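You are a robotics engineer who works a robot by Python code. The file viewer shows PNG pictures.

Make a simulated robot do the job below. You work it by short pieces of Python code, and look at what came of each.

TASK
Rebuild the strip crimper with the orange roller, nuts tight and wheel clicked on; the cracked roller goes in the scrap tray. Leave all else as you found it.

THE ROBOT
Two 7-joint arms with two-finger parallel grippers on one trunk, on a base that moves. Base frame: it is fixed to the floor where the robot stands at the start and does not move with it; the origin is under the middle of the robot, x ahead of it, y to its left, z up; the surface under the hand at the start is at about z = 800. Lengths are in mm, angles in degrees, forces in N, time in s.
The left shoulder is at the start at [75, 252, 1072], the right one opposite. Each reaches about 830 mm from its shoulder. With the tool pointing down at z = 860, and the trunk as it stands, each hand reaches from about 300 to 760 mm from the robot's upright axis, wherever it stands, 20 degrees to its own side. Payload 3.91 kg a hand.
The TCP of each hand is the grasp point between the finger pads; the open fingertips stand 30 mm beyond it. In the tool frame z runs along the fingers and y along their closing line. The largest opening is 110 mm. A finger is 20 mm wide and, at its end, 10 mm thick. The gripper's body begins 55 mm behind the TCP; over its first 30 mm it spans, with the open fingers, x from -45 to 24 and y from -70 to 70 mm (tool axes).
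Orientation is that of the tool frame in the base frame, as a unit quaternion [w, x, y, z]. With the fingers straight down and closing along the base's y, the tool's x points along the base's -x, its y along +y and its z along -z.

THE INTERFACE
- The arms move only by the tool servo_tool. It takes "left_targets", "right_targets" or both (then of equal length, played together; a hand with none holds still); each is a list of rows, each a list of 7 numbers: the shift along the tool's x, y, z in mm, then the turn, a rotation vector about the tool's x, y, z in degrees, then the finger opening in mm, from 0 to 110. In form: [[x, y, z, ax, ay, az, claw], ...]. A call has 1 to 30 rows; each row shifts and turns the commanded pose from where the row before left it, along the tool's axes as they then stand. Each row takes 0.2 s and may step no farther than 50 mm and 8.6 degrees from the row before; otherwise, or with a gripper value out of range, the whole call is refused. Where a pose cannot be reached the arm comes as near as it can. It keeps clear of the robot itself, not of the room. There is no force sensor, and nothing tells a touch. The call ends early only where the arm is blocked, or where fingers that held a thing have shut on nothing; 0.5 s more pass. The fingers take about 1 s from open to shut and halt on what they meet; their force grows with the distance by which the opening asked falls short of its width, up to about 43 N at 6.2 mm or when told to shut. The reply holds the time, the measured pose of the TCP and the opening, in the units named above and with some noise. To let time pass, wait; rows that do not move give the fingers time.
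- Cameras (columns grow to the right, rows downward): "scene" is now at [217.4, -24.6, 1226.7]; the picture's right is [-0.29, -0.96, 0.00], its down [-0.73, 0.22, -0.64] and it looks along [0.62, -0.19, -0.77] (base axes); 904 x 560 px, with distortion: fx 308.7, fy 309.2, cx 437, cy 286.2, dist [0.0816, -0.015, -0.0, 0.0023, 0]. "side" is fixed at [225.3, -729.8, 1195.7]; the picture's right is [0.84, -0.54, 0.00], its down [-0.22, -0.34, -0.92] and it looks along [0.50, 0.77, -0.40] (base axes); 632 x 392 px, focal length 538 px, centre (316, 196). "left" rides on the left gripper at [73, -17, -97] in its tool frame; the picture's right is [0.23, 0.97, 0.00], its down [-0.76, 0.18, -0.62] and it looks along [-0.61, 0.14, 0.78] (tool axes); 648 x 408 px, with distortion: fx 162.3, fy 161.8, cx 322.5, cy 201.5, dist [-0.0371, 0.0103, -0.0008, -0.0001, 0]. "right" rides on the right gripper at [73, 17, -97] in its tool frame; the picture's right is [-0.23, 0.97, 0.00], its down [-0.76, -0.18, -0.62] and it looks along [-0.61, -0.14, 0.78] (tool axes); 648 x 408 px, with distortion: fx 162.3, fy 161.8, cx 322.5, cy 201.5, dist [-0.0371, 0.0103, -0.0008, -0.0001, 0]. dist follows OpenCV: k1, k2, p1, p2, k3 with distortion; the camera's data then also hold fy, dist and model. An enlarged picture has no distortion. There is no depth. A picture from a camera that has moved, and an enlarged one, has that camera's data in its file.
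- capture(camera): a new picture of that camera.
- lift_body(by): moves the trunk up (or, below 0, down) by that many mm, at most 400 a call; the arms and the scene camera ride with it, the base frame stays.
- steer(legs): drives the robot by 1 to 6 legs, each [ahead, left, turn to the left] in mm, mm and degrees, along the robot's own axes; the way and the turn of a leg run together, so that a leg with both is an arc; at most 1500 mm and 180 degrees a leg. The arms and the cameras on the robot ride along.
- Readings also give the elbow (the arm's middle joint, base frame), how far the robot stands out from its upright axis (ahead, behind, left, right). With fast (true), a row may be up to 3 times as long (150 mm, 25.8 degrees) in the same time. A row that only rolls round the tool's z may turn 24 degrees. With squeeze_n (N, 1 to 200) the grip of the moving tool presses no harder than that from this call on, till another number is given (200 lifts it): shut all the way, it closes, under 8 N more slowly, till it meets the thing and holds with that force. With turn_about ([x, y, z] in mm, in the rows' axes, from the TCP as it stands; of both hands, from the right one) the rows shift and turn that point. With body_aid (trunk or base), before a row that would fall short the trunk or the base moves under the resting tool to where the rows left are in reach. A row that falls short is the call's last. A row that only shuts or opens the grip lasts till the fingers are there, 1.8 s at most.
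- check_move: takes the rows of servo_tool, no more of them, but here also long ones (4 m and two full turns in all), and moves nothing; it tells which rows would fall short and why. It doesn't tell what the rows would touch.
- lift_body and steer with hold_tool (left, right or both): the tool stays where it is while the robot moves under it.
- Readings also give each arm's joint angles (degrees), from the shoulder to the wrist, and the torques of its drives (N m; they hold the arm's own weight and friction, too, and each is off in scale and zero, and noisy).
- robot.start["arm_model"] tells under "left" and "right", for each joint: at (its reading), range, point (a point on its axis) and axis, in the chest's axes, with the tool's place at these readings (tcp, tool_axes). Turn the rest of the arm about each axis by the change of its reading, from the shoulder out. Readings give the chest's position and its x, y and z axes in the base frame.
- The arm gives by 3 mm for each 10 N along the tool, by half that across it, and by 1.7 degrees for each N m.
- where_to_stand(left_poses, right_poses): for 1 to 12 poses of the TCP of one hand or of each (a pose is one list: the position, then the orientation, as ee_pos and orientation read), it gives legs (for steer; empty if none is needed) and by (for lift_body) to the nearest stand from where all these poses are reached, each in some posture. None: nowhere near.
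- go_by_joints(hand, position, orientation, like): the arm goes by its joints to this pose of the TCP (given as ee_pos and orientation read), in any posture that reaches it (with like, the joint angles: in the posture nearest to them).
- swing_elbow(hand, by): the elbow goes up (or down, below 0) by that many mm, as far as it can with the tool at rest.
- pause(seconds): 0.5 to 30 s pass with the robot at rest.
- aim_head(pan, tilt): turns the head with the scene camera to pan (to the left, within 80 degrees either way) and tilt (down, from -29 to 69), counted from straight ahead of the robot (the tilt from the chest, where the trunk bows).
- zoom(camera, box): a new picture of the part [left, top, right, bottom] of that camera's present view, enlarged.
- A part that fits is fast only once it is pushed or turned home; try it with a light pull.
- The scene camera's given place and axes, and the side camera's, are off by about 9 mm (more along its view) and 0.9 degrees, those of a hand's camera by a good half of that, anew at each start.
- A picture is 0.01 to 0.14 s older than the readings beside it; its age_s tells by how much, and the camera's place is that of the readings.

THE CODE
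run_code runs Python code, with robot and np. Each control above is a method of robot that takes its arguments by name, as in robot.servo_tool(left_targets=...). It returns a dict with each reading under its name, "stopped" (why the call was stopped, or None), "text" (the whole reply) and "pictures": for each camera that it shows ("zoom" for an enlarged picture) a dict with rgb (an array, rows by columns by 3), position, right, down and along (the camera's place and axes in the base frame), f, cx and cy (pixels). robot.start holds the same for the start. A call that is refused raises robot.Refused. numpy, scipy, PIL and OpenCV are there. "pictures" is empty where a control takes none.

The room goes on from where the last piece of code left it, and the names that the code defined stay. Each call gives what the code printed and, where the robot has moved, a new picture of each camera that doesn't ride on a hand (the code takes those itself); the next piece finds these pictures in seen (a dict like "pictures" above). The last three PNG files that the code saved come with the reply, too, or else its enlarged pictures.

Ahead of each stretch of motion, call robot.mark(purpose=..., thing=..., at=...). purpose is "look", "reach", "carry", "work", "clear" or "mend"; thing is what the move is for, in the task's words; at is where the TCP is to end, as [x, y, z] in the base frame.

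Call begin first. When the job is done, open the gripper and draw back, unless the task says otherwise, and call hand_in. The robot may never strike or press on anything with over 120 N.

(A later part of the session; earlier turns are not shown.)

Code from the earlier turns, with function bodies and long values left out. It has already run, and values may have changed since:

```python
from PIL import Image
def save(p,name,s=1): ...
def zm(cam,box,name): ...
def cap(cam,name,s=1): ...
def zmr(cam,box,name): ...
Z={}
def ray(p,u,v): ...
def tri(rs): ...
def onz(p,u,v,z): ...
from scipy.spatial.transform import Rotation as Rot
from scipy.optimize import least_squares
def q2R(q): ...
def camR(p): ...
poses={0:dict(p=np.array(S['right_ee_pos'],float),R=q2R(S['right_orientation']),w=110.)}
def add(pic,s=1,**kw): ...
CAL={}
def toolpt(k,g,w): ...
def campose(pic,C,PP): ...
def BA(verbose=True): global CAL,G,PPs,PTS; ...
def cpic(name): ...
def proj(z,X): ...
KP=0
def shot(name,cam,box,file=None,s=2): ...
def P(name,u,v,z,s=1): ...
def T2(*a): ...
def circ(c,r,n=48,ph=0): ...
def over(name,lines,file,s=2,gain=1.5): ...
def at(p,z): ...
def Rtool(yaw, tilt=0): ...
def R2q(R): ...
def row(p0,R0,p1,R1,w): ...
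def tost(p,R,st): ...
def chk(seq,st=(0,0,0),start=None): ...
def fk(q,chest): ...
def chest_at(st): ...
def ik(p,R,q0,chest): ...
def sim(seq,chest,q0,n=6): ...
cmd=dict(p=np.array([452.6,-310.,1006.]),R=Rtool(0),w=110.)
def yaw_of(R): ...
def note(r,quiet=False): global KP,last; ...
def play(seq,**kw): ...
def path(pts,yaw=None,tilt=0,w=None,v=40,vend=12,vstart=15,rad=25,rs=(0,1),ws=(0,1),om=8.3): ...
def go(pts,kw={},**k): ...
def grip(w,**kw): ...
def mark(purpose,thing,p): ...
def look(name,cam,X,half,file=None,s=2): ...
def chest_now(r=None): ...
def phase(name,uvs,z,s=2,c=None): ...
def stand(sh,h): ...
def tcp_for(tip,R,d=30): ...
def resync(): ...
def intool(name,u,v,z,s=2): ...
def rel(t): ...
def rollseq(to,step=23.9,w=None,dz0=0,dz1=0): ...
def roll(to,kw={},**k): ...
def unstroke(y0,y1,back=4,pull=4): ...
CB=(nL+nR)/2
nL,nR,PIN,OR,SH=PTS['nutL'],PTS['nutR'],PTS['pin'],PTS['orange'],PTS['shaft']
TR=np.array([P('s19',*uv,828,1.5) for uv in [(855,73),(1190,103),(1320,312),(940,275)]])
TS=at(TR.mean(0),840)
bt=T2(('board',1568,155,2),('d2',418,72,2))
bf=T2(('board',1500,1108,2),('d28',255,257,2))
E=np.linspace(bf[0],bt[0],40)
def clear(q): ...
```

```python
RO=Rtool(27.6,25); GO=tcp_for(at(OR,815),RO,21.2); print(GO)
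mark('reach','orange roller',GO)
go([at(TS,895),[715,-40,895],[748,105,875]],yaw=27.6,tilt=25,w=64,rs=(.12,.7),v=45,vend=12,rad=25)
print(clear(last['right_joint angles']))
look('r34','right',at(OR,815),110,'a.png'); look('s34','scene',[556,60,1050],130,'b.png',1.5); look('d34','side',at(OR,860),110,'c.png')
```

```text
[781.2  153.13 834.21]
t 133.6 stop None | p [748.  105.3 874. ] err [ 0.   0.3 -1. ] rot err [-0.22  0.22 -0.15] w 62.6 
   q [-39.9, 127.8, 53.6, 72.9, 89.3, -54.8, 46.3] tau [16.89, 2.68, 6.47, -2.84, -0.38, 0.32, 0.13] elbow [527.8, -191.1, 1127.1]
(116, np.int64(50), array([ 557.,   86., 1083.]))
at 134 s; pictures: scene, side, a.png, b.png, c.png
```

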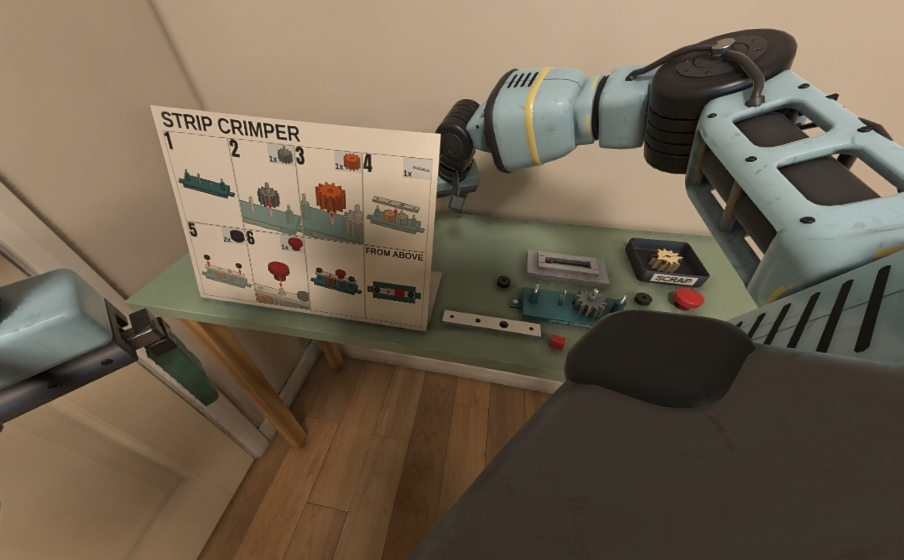

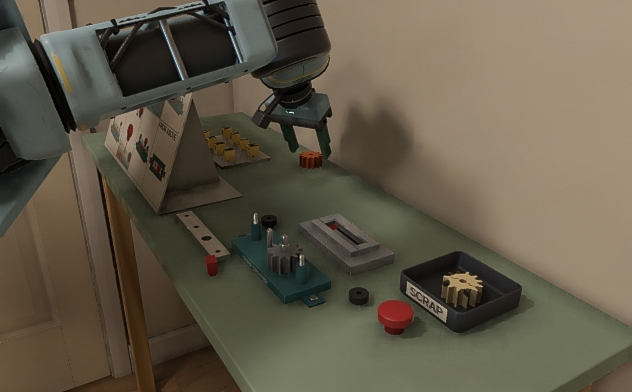

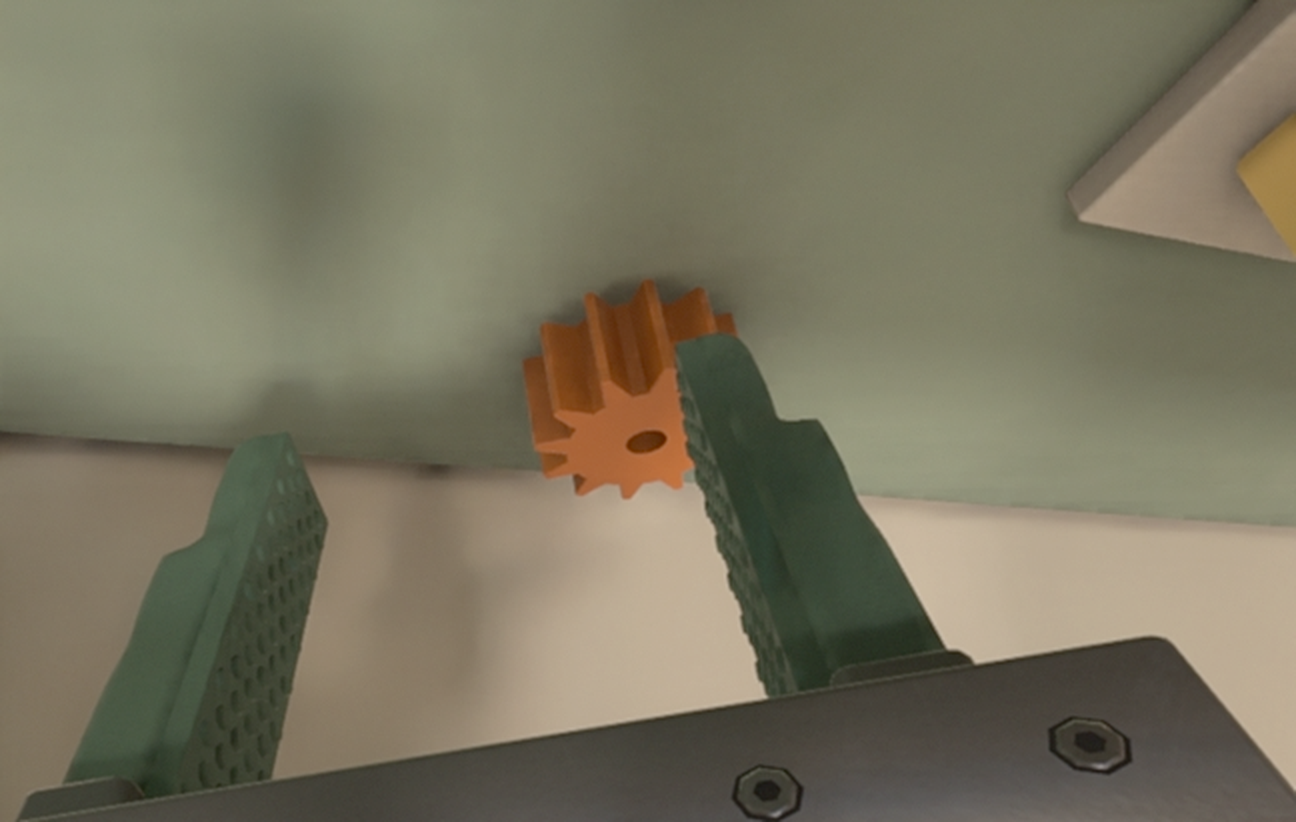

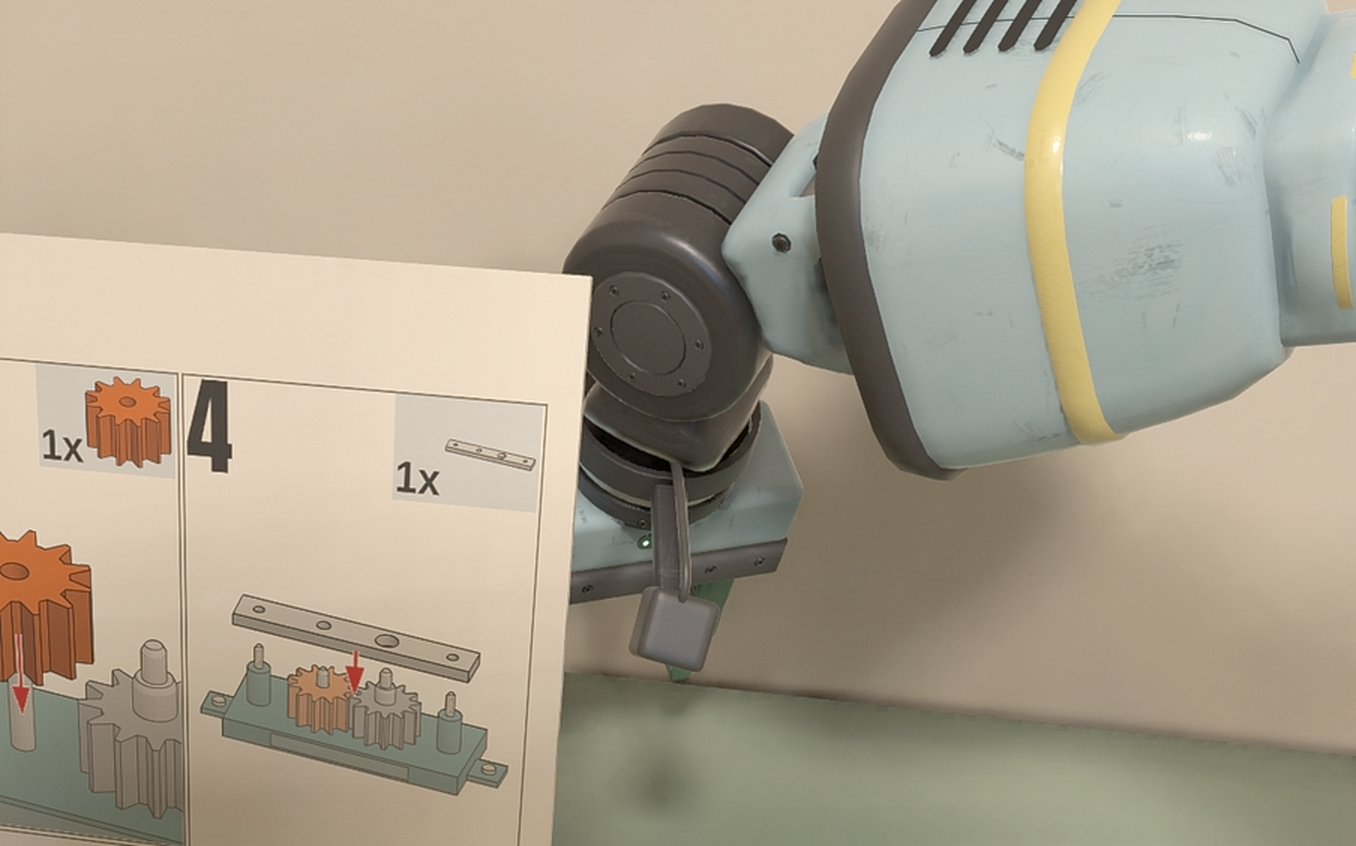

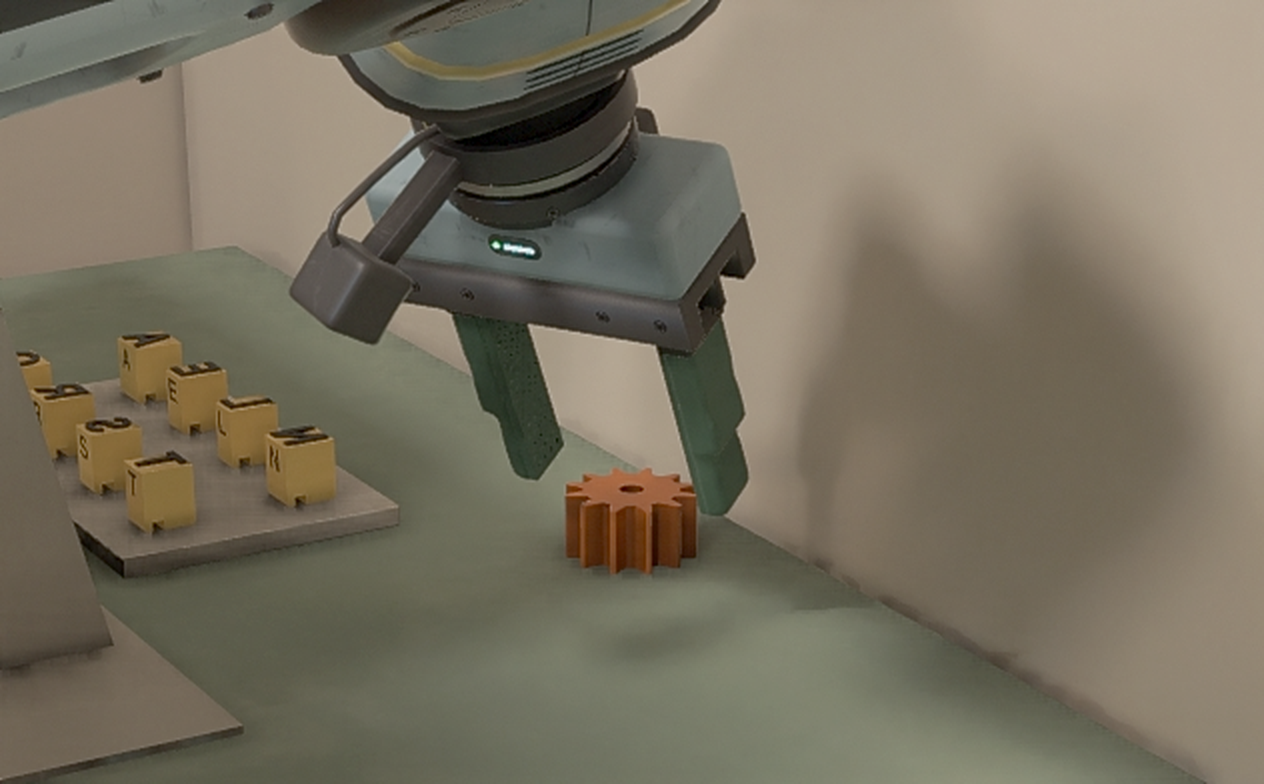

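```python
add('r34',2,orange=(646,441),T_mf=(287,432),T_mb=(328,523),T_pf=(674,344),T_p1=(768,792),T_p2=(1090,744),letc=(1080,220))
add('d34',2,orange=(631,488),T_m2=(660,326),T_m1=(602,316),T_p1=(467,295),T_p2=(415,287),letc=(398,509))
add('d28c',2,orange=(630,397),letc=(148,432))
BA(False); OR=PTS['orange']; print(OR,PPs[KP][0]-poses[KP]['p'],PTS['pin'],CAL['right'],intool('r34',646,441,823.5))
phase('r34',[(606,381),(668,368),(557,410),(535,447),(545,476),(580,495),(627,498),(676,488)],OR[2],2,OR)
GO=tcp_for(at(OR,OR[2]-8.3),RO,21.2)-(PPs[KP][0]-poses[KP]['p'])*.5; print(GO)
mark('reach','orange roller',GO)
go([GO+[-18,-9.4,30],GO+[0,0,.6]],yaw=27.6,tilt=25,w=62,v=20,vend=5,rad=12)
print(clear(last['right_joint angles']))
look('r35','right',at(OR,815),100,'a.png'); look('d35','side',at(OR,830),60,'c.png')
```

```text
[788.25 156.44 823.6 ] [ 0.35 -0.1   0.13] [ 536.2  -136.89  848.95] [ 5.81  2.11 -6.67  0.12 -0.71  0.72] (array([788.15, 156.39, 823.5 ]), array([-32.39,  27.14,  70.58]))
centre [788.25 156.44 823.6 ] r [25.1 24.9 24.9 24.4 23.9 23.8 23.5 23.2] ang [11.7 13.6  9.9 11.  10.5 12.5 12.2 11.3] phase 11.5847224574651
[780.14 152.34 834.45]
t 135.1 stop None | p [781.6 151.3 834.9] err [ 1.46 -1.04 -0.15] rot err [-0.11  0.25 -0.12] w 62.6 
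   q [-51.2, 139.5, 57.4, 50.7, 97.7, -51.5, 35.9] tau [19.09, 1.21, 4.98, -3.51, -0.17, 0.47, 0.02] elbow [521.7, -115.6, 1089.3]
(109, np.int64(130), array([ 554.,   86., 1075.]))
at 135 s; pictures: scene, side, a.png, c.png
```

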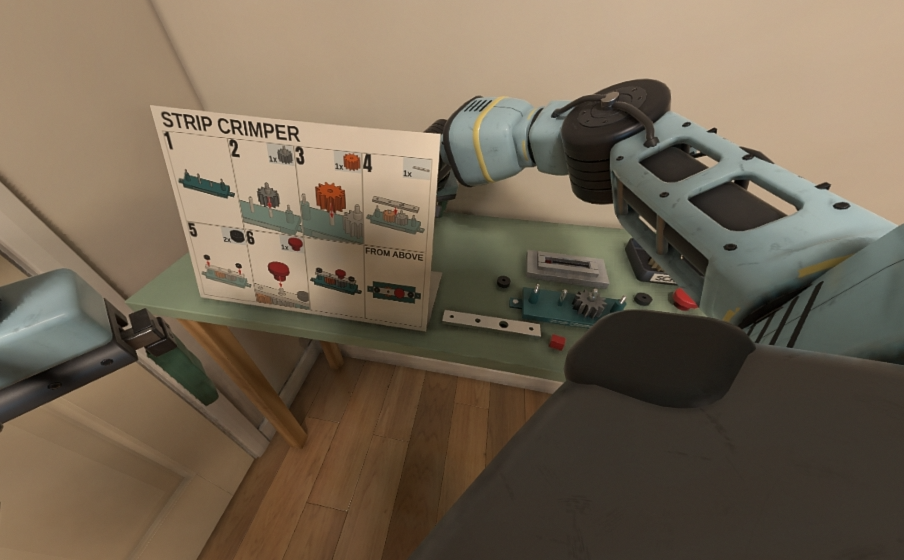

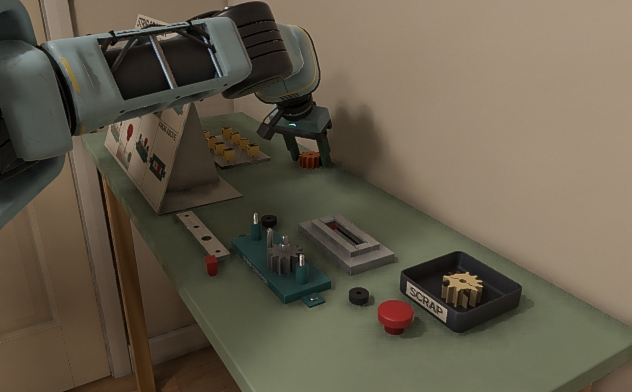

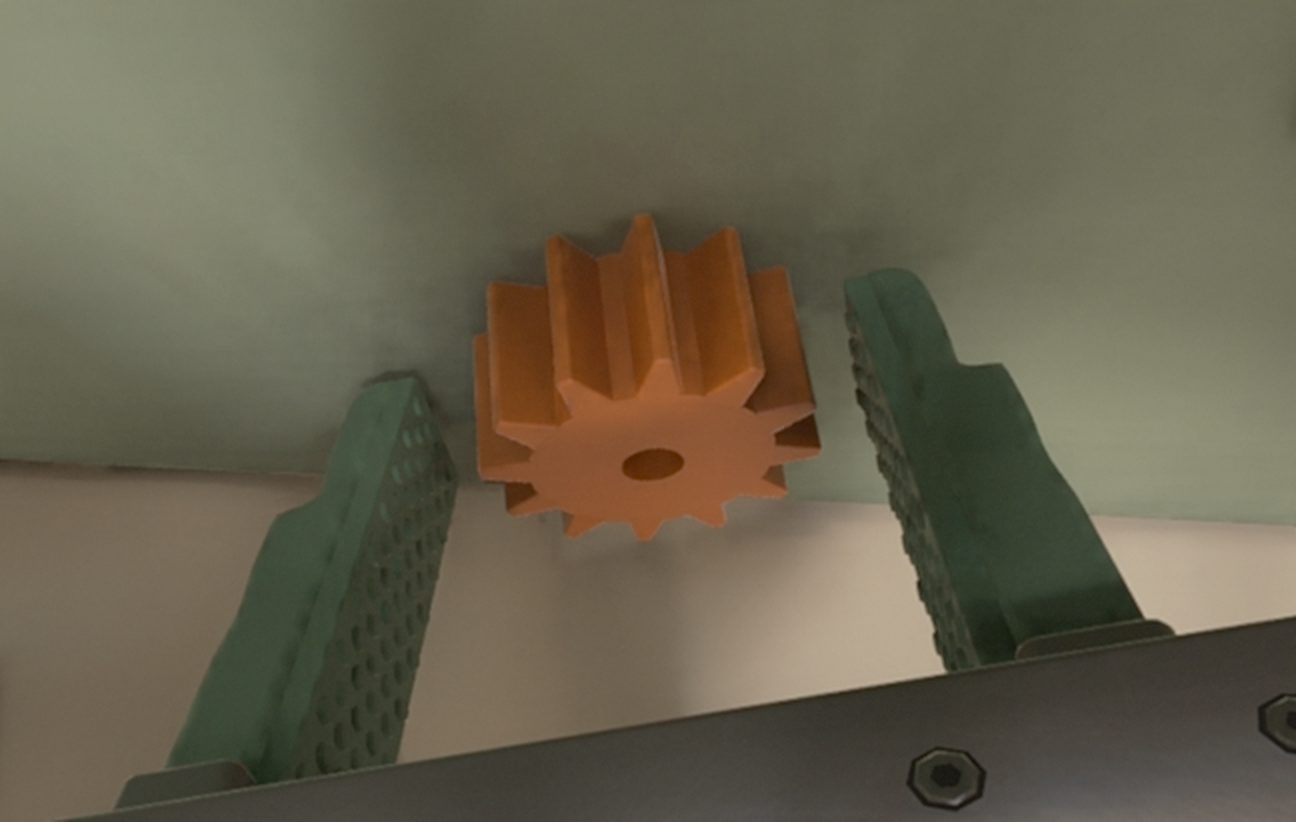

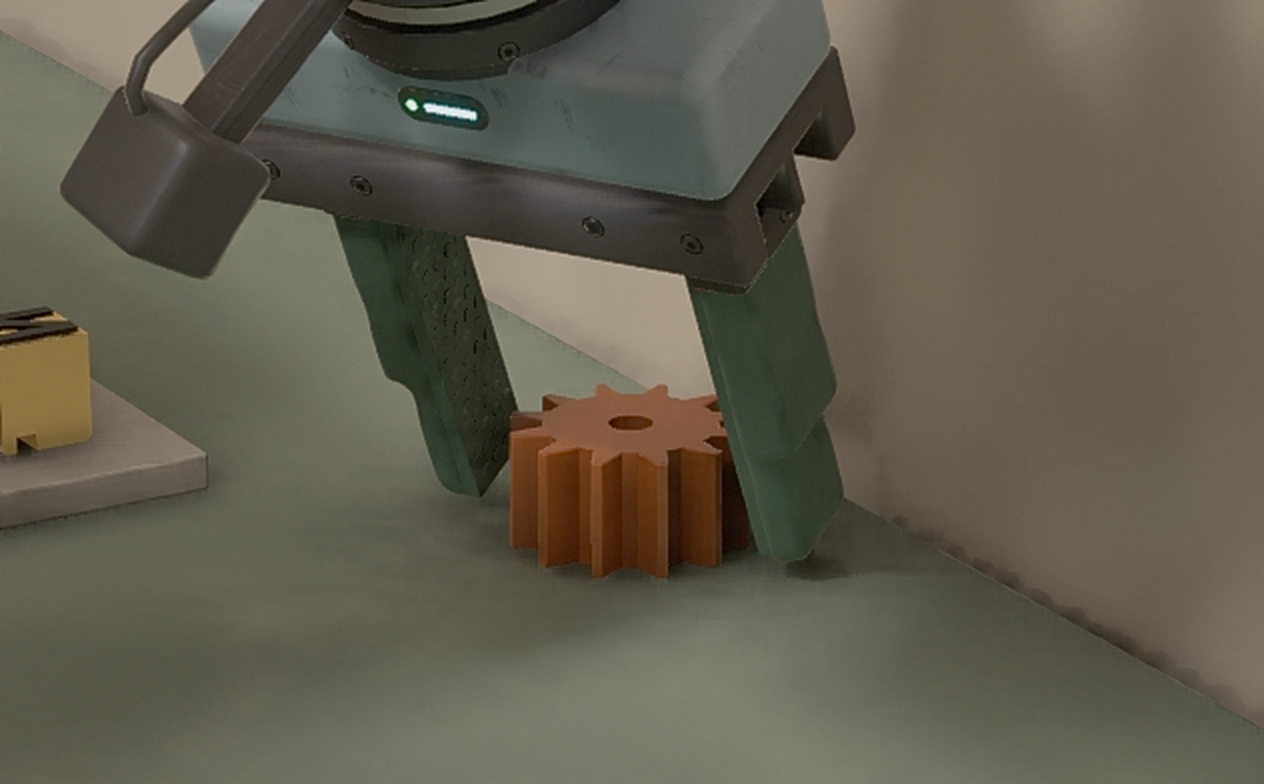

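```python
print(intool('r35',653,464,823.6))
grip(0); kO=KP
BOX=[235,140,415,254]
shot('r36','right',BOX); over('r36',[],'a.png'); look('d36','side',at(OR,830),60)
RI=Rtool(72.8,25)
oT=intool('r35',653,464,823.6)[1]*[1,0,1]
GI=at(PIN,837)-RI@oT; print(GI)
seq=[(cmd['p']+[-5,-5,30],RO),([735,60,895],RO),(GI+[15,20,62],RI),(GI+[0,0,42],RI),(GI,RI)]
t=chk(seq,start=(cmd['p'],cmd['R']))['text']; print(t)
assert 44<last['right_gripper_width']<49 and t.startswith('every')
mark('carry','orange roller',GI)
go([cmd['p']+[-5,-5,30],[735,60,897],GI+[2,3,62],GI+[0,.6,42]],yaw=72.8,tilt=25,rs=(.25,.85),vstart=8,v=40,vend=6,rad=20)
shot('r37','right',BOX); over('r37',[],'a.png'); look('s37','scene',at(PIN,855)+[0,-15,0],70,'b.png',1.5); look('r37b','right',at(PIN,840)+[0,-20,0],130,'c.png')
```

```text
(array([788.66, 156.46, 823.6 ]), array([-3.12,  1.32, 13.88]))
t 136.1 stop None | p [781.2 151.2 834.9] err [ 1.06 -1.14 -0.15] rot err [-0.22  0.22 -0.15] w 46.5 
   q [-51.1, 139.5, 57.4, 50.9, 97.6, -51.4, 36.1] tau [18.94, 0.89, 4.65, -3.99, -0.32, 0.33, 0.16] elbow [521.3, -117.6, 1087.6]
[ 533.69 -145.22  848.26]
every row is in reach
t 139.3 stop None | p [ 534.8 -143.2  889.4] err [ 1.11  1.42 -0.86] rot err [ 0.18 -0.08 -0.22] w 46.5 
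   q [-19.9, 58.4, 64.1, 133.1, 84.0, -83.6, -6.6] tau [0.5, 8.45, 5.87, 1.01, -0.09, 0.46, 0.13] elbow [362.2, -473.3, 968.0]
at 139 s; pictures: scene, side, a.png, b.png, c.png
```

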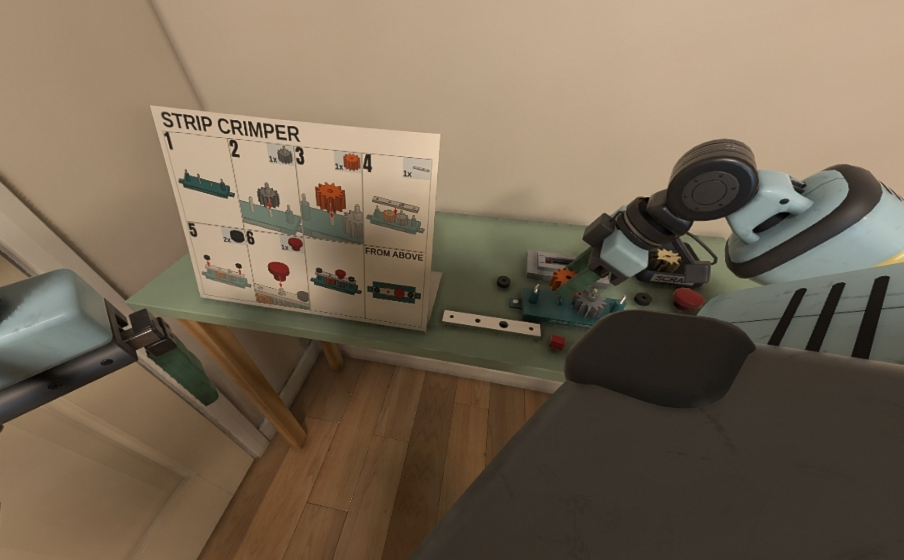

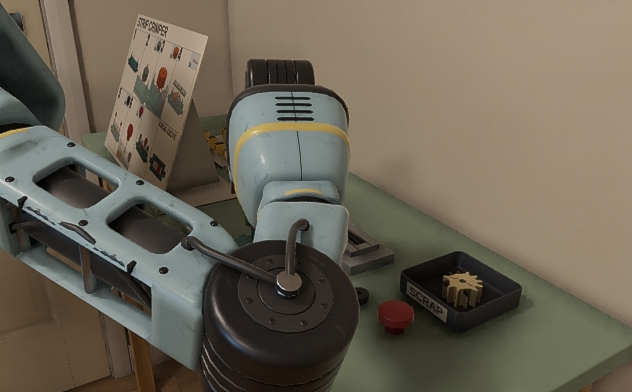

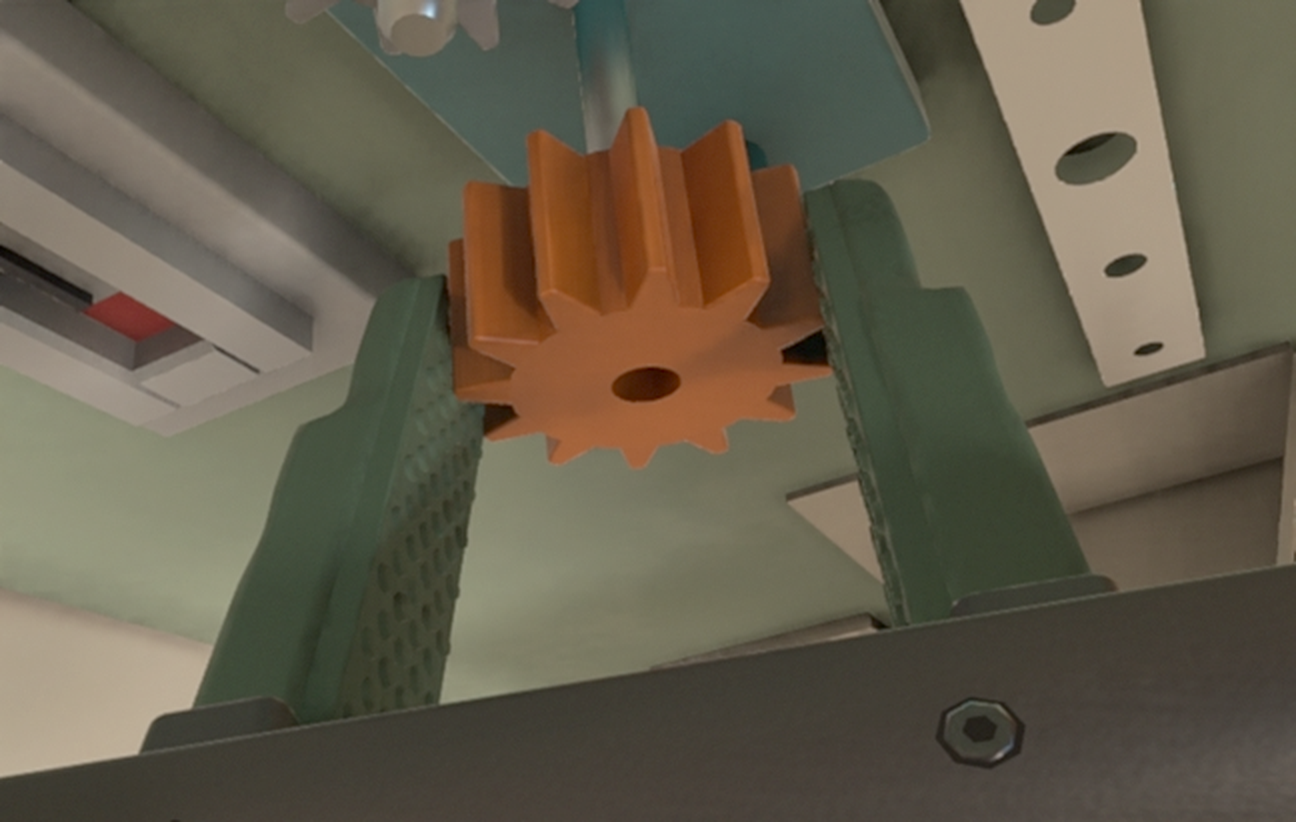

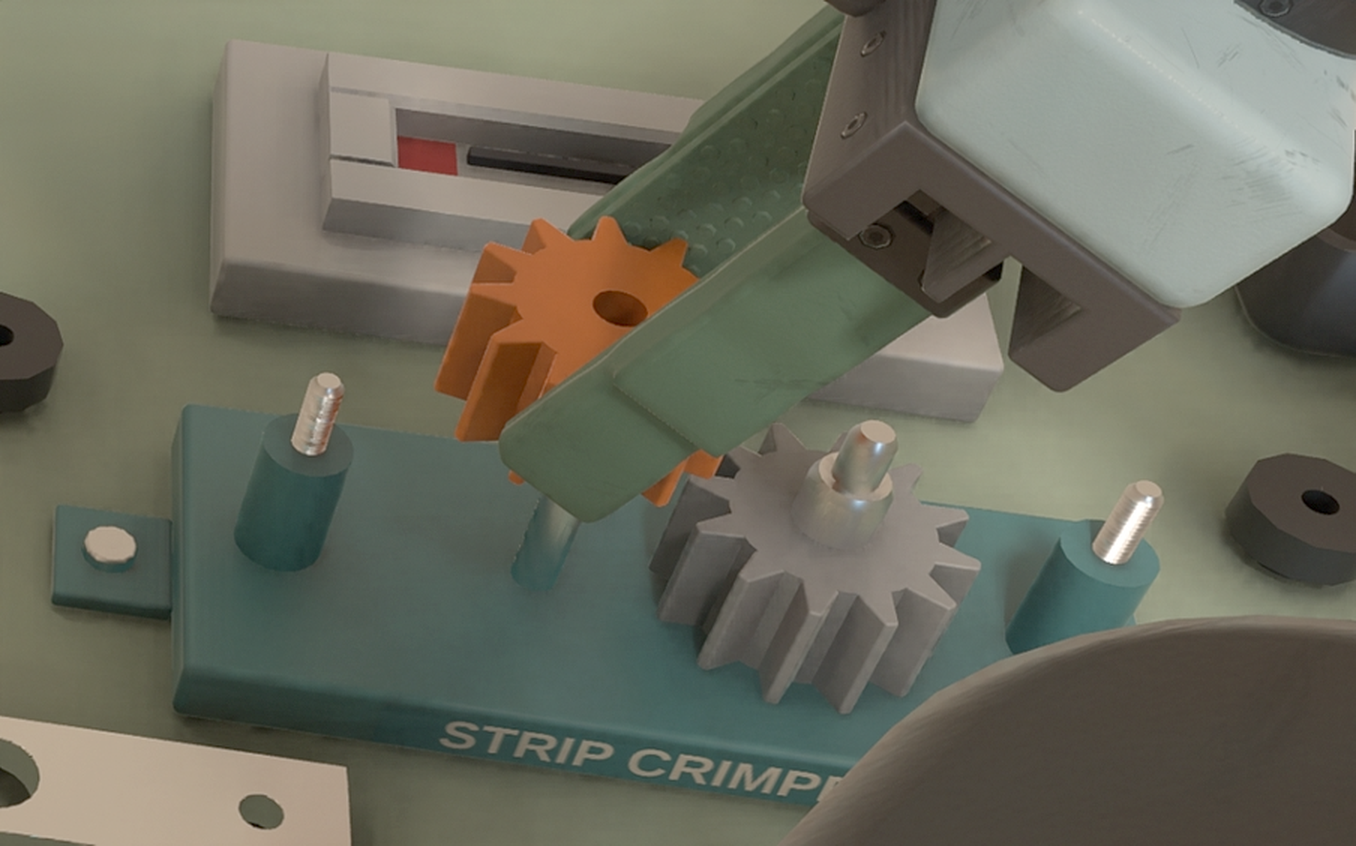

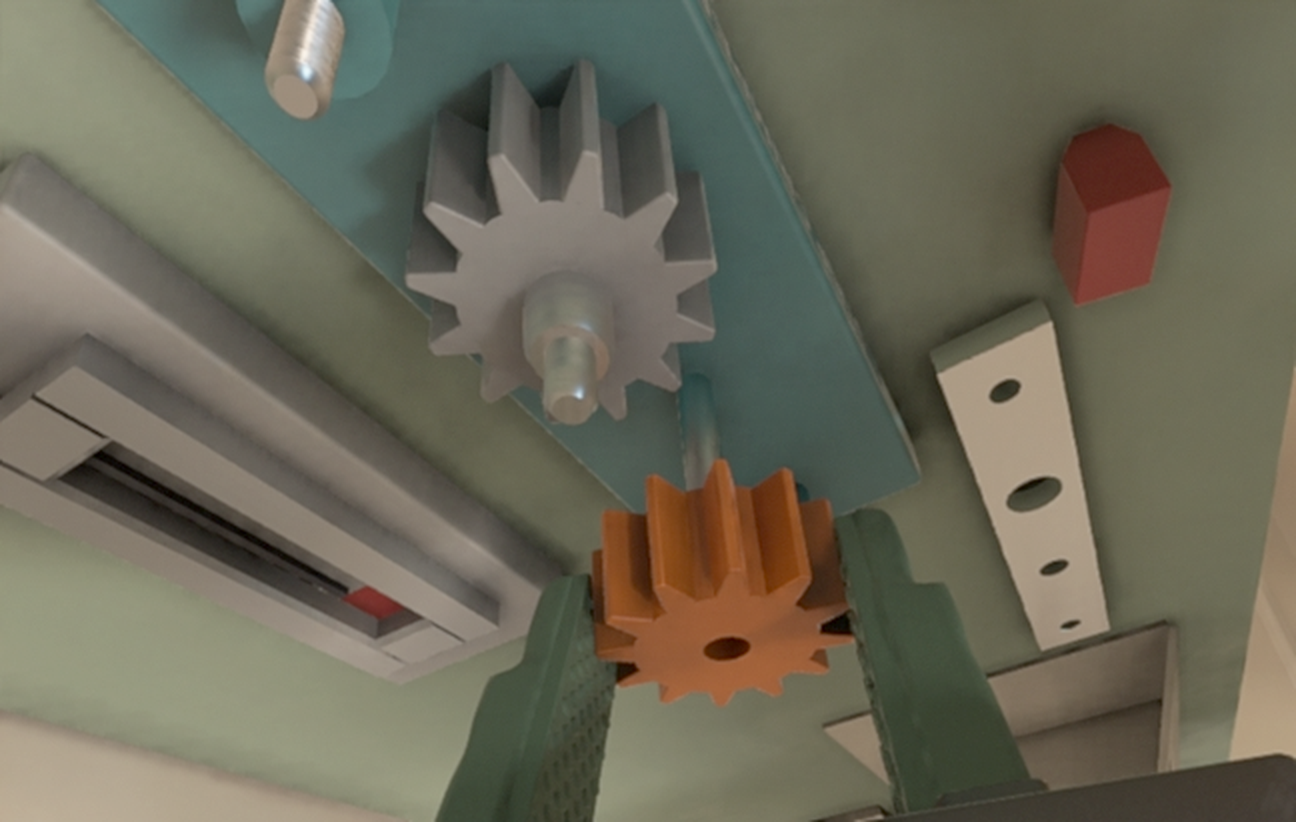

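```python
def fixpic(name,s,**known):
    z=cpic(name); R0=np.array([z['right'],z['down'],z['along']]).T; c0=z['position']
    X=np.array([PTS[k] for k in known]); uv=(np.array(list(known.values()),float)+.5)/s-.5
    def mk(x):
        R=Rot.from_rotvec(np.radians(x[3:])).as_matrix()@R0; y=dict(z); y.update(position=c0+x[:3],right=R[:,0],down=R[:,1],along=R[:,2]); return y
    d=(X-c0)@R0[:,2]
    f=lambda x: np.r_[((proj(mk(x),X)-uv)*d[:,None]/z['f']/.2).ravel(),x[:3]/.7,x[3:]/.1]
    r=least_squares(f,np.zeros(6)); print(name,'shift',r.x,'res',np.abs(r.fun[:-6]).max()*.2); y=mk(r.x); y['s']=s; return y
def rr(z,u,v): return ray(z,(u+.5)/z['s']-.5,(v+.5)/z['s']-.5)
def pz(z,u,v,h): o,d=rr(z,u,v); return o+d*(h-o[2])/d[2]
zs=fixpic('s37',1.5,studL=(328,381),studR=(1147,489),shaft=(877,433),boltL=(110,545),nutRs=(1321,502))
zr=fixpic('r37b',2,studR=(295,96),shaft=(570,410))
H=tri([rr(zs,620,308),rr(zr,727,648)]); print('bore',H,'pin',PTS['pin'])
def ph(z,uvs,c):
    d=np.array([pz(z,*uv,c[2]) for uv in uvs])-c; a=np.arctan2(d[:,1],d[:,0]); print('r',np.hypot(d[:,0],d[:,1]).round(1),'phase',np.degrees(np.angle(np.exp(12j*a).mean()))/12)
ph(zs,[(470,288),(488,245),(539,219),(607,217),(681,239),(494,339)],H[0])
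ph(zr,[(736,572),(807,582),(660,588),(607,620),(599,655),(620,684),(665,701),(722,705),(776,696),(826,672)],H[0])
ph(zr,[(497,155),(591,151),(672,198),(715,268),(712,336),(676,388),(619,417),(487,402),(433,349),(408,280),(427,207)],at(PTS['shaft'],837))
print('bottom teeth',[tri([rr(zs,*a),rr(zr,*b)]) for a,b in [((661,504),(787,468)),((716,476),(721,460))]])
a=Z['r36']['rgb'];b=Z['r37']['rgb']; Image.fromarray(((a.astype(int)+b)//2).astype(np.uint8)).resize((1296,822)).save('a.png')
```

```text
s37 shift [ 0.13 -0.15 -0.03  0.04 -0.01 -0.01] res 0.18927959835271516
r37b shift [-0.57 -0.83  0.36 -0.02  0.01  0.  ] res 0.13640105617027867
bore (array([ 537.4 , -134.05,  877.65]), [0.3, 0.3]) pin [ 536.2  -136.89  848.95]
r [24.5 24.2 24.3 24.3 24.1 24.4] phase -2.825356130875907
r [24.4 23.8 24.4 24.7 23.5 23.2 23.1 23.8 24.3 24.1] phase -3.601225835248241
r [24.5 24.7 24.3 24.3 24.1 23.8 23.6 24.4 23.8 24.  24.3] phase 13.287020587134625
bottom teeth [(array([ 515.9 , -144.96,  853.73]), [0.4, 0.4]), (array([ 523.83, -154.79,  854.53]), [0.1, 0.1])]
at 139 s; pictures: a.png
```

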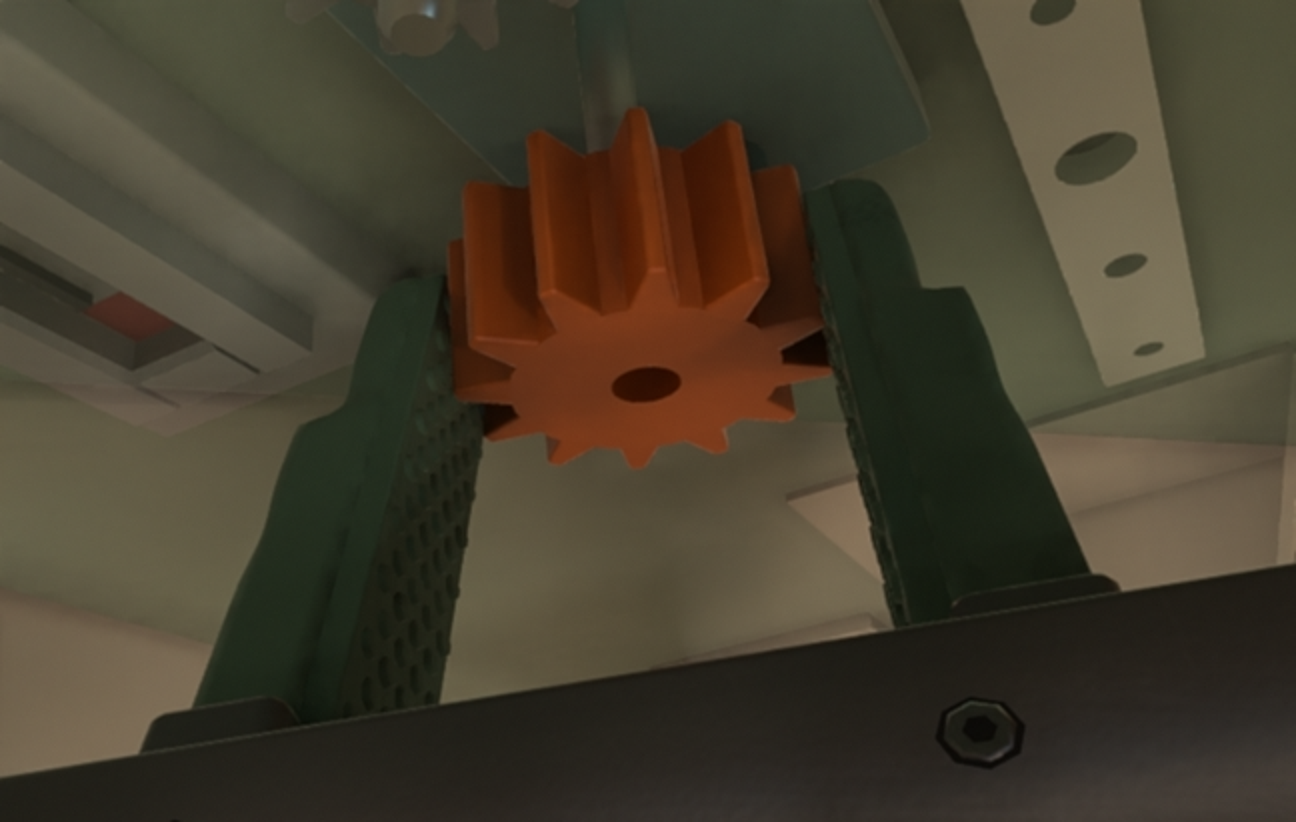

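```python
c0=cmd['p']+[-1.0,-2.3,0]
go([c0+[0,0,-2],c0+[0,0,-14.5]],yaw=73.8,tilt=25,v=4,vstart=3,vend=4,rad=1)
look('s38','scene',at(PIN,845)+[0,-15,0],70,'b.png',1.5); look('r38','right',at(PIN,840)+[0,-15,0],100,'c.png')
```

```text
t 140.3 stop None | p [ 533.5 -146.3  875.3] err [ 0.81  0.62 -0.46] rot err [ 0.18  0.05 -0.27] w 46.5 
   q [-20.5, 57.1, 62.3, 132.9, 82.9, -82.1, -8.9] tau [0.44, 7.83, 5.97, 1.34, -0.06, 0.43, 0.09] elbow [356.4, -477.4, 963.9]
at 140 s; pictures: scene, side, b.png, c.png
```

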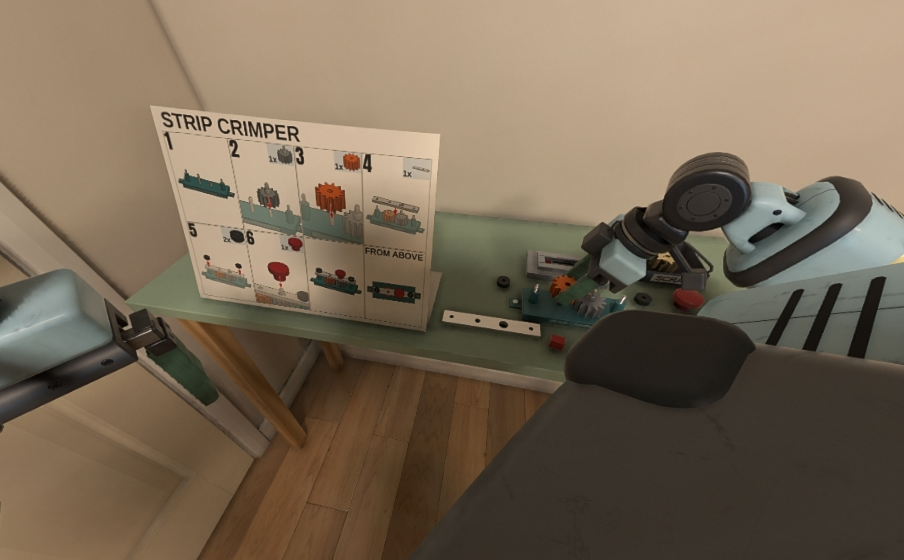

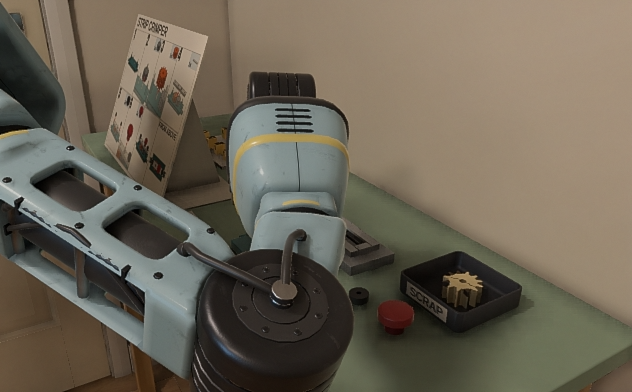

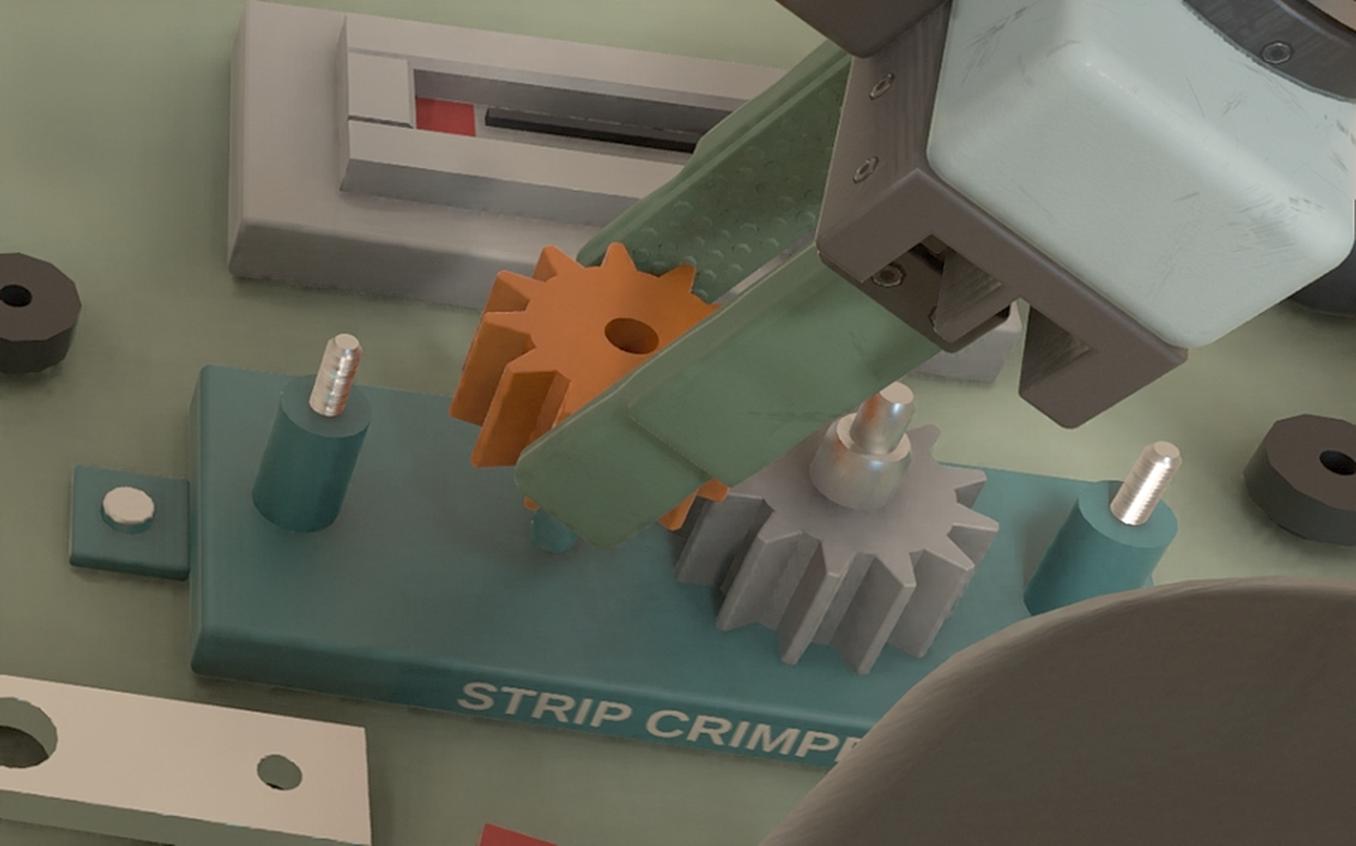

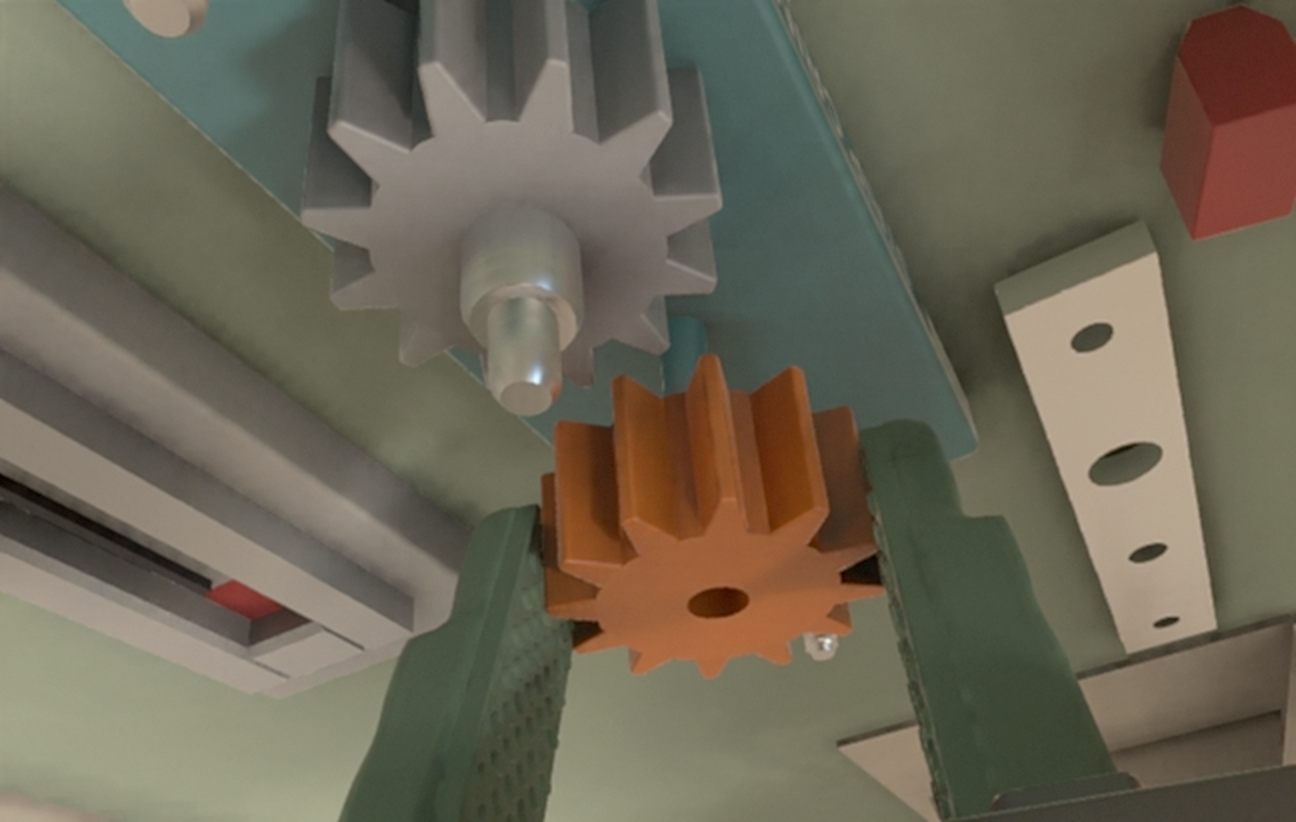

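```python
go([cmd['p']+[0,0,-27.5]],yaw=73.8,tilt=25,v=7,vstart=3,vend=4)
look('s39','scene',at(PIN,835)+[0,-15,0],70,'b.png',1.5); look('r39','right',at(PIN,835)+[0,-15,0],100,'c.png')
```

```text
t 141.6 stop None | p [ 532.3 -147.5  850.3] err [-0.39 -0.58  2.04] rot err [ 0.18  0.05 -0.27] w 46.5 
   q [-21.2, 55.7, 57.9, 132.2, 79.5, -78.5, -10.4] tau [0.17, 7.19, 6.56, 1.46, 0.08, 0.41, 0.13] elbow [346.6, -485.4, 959.2]
at 142 s; pictures: scene, side, b.png, c.png
```

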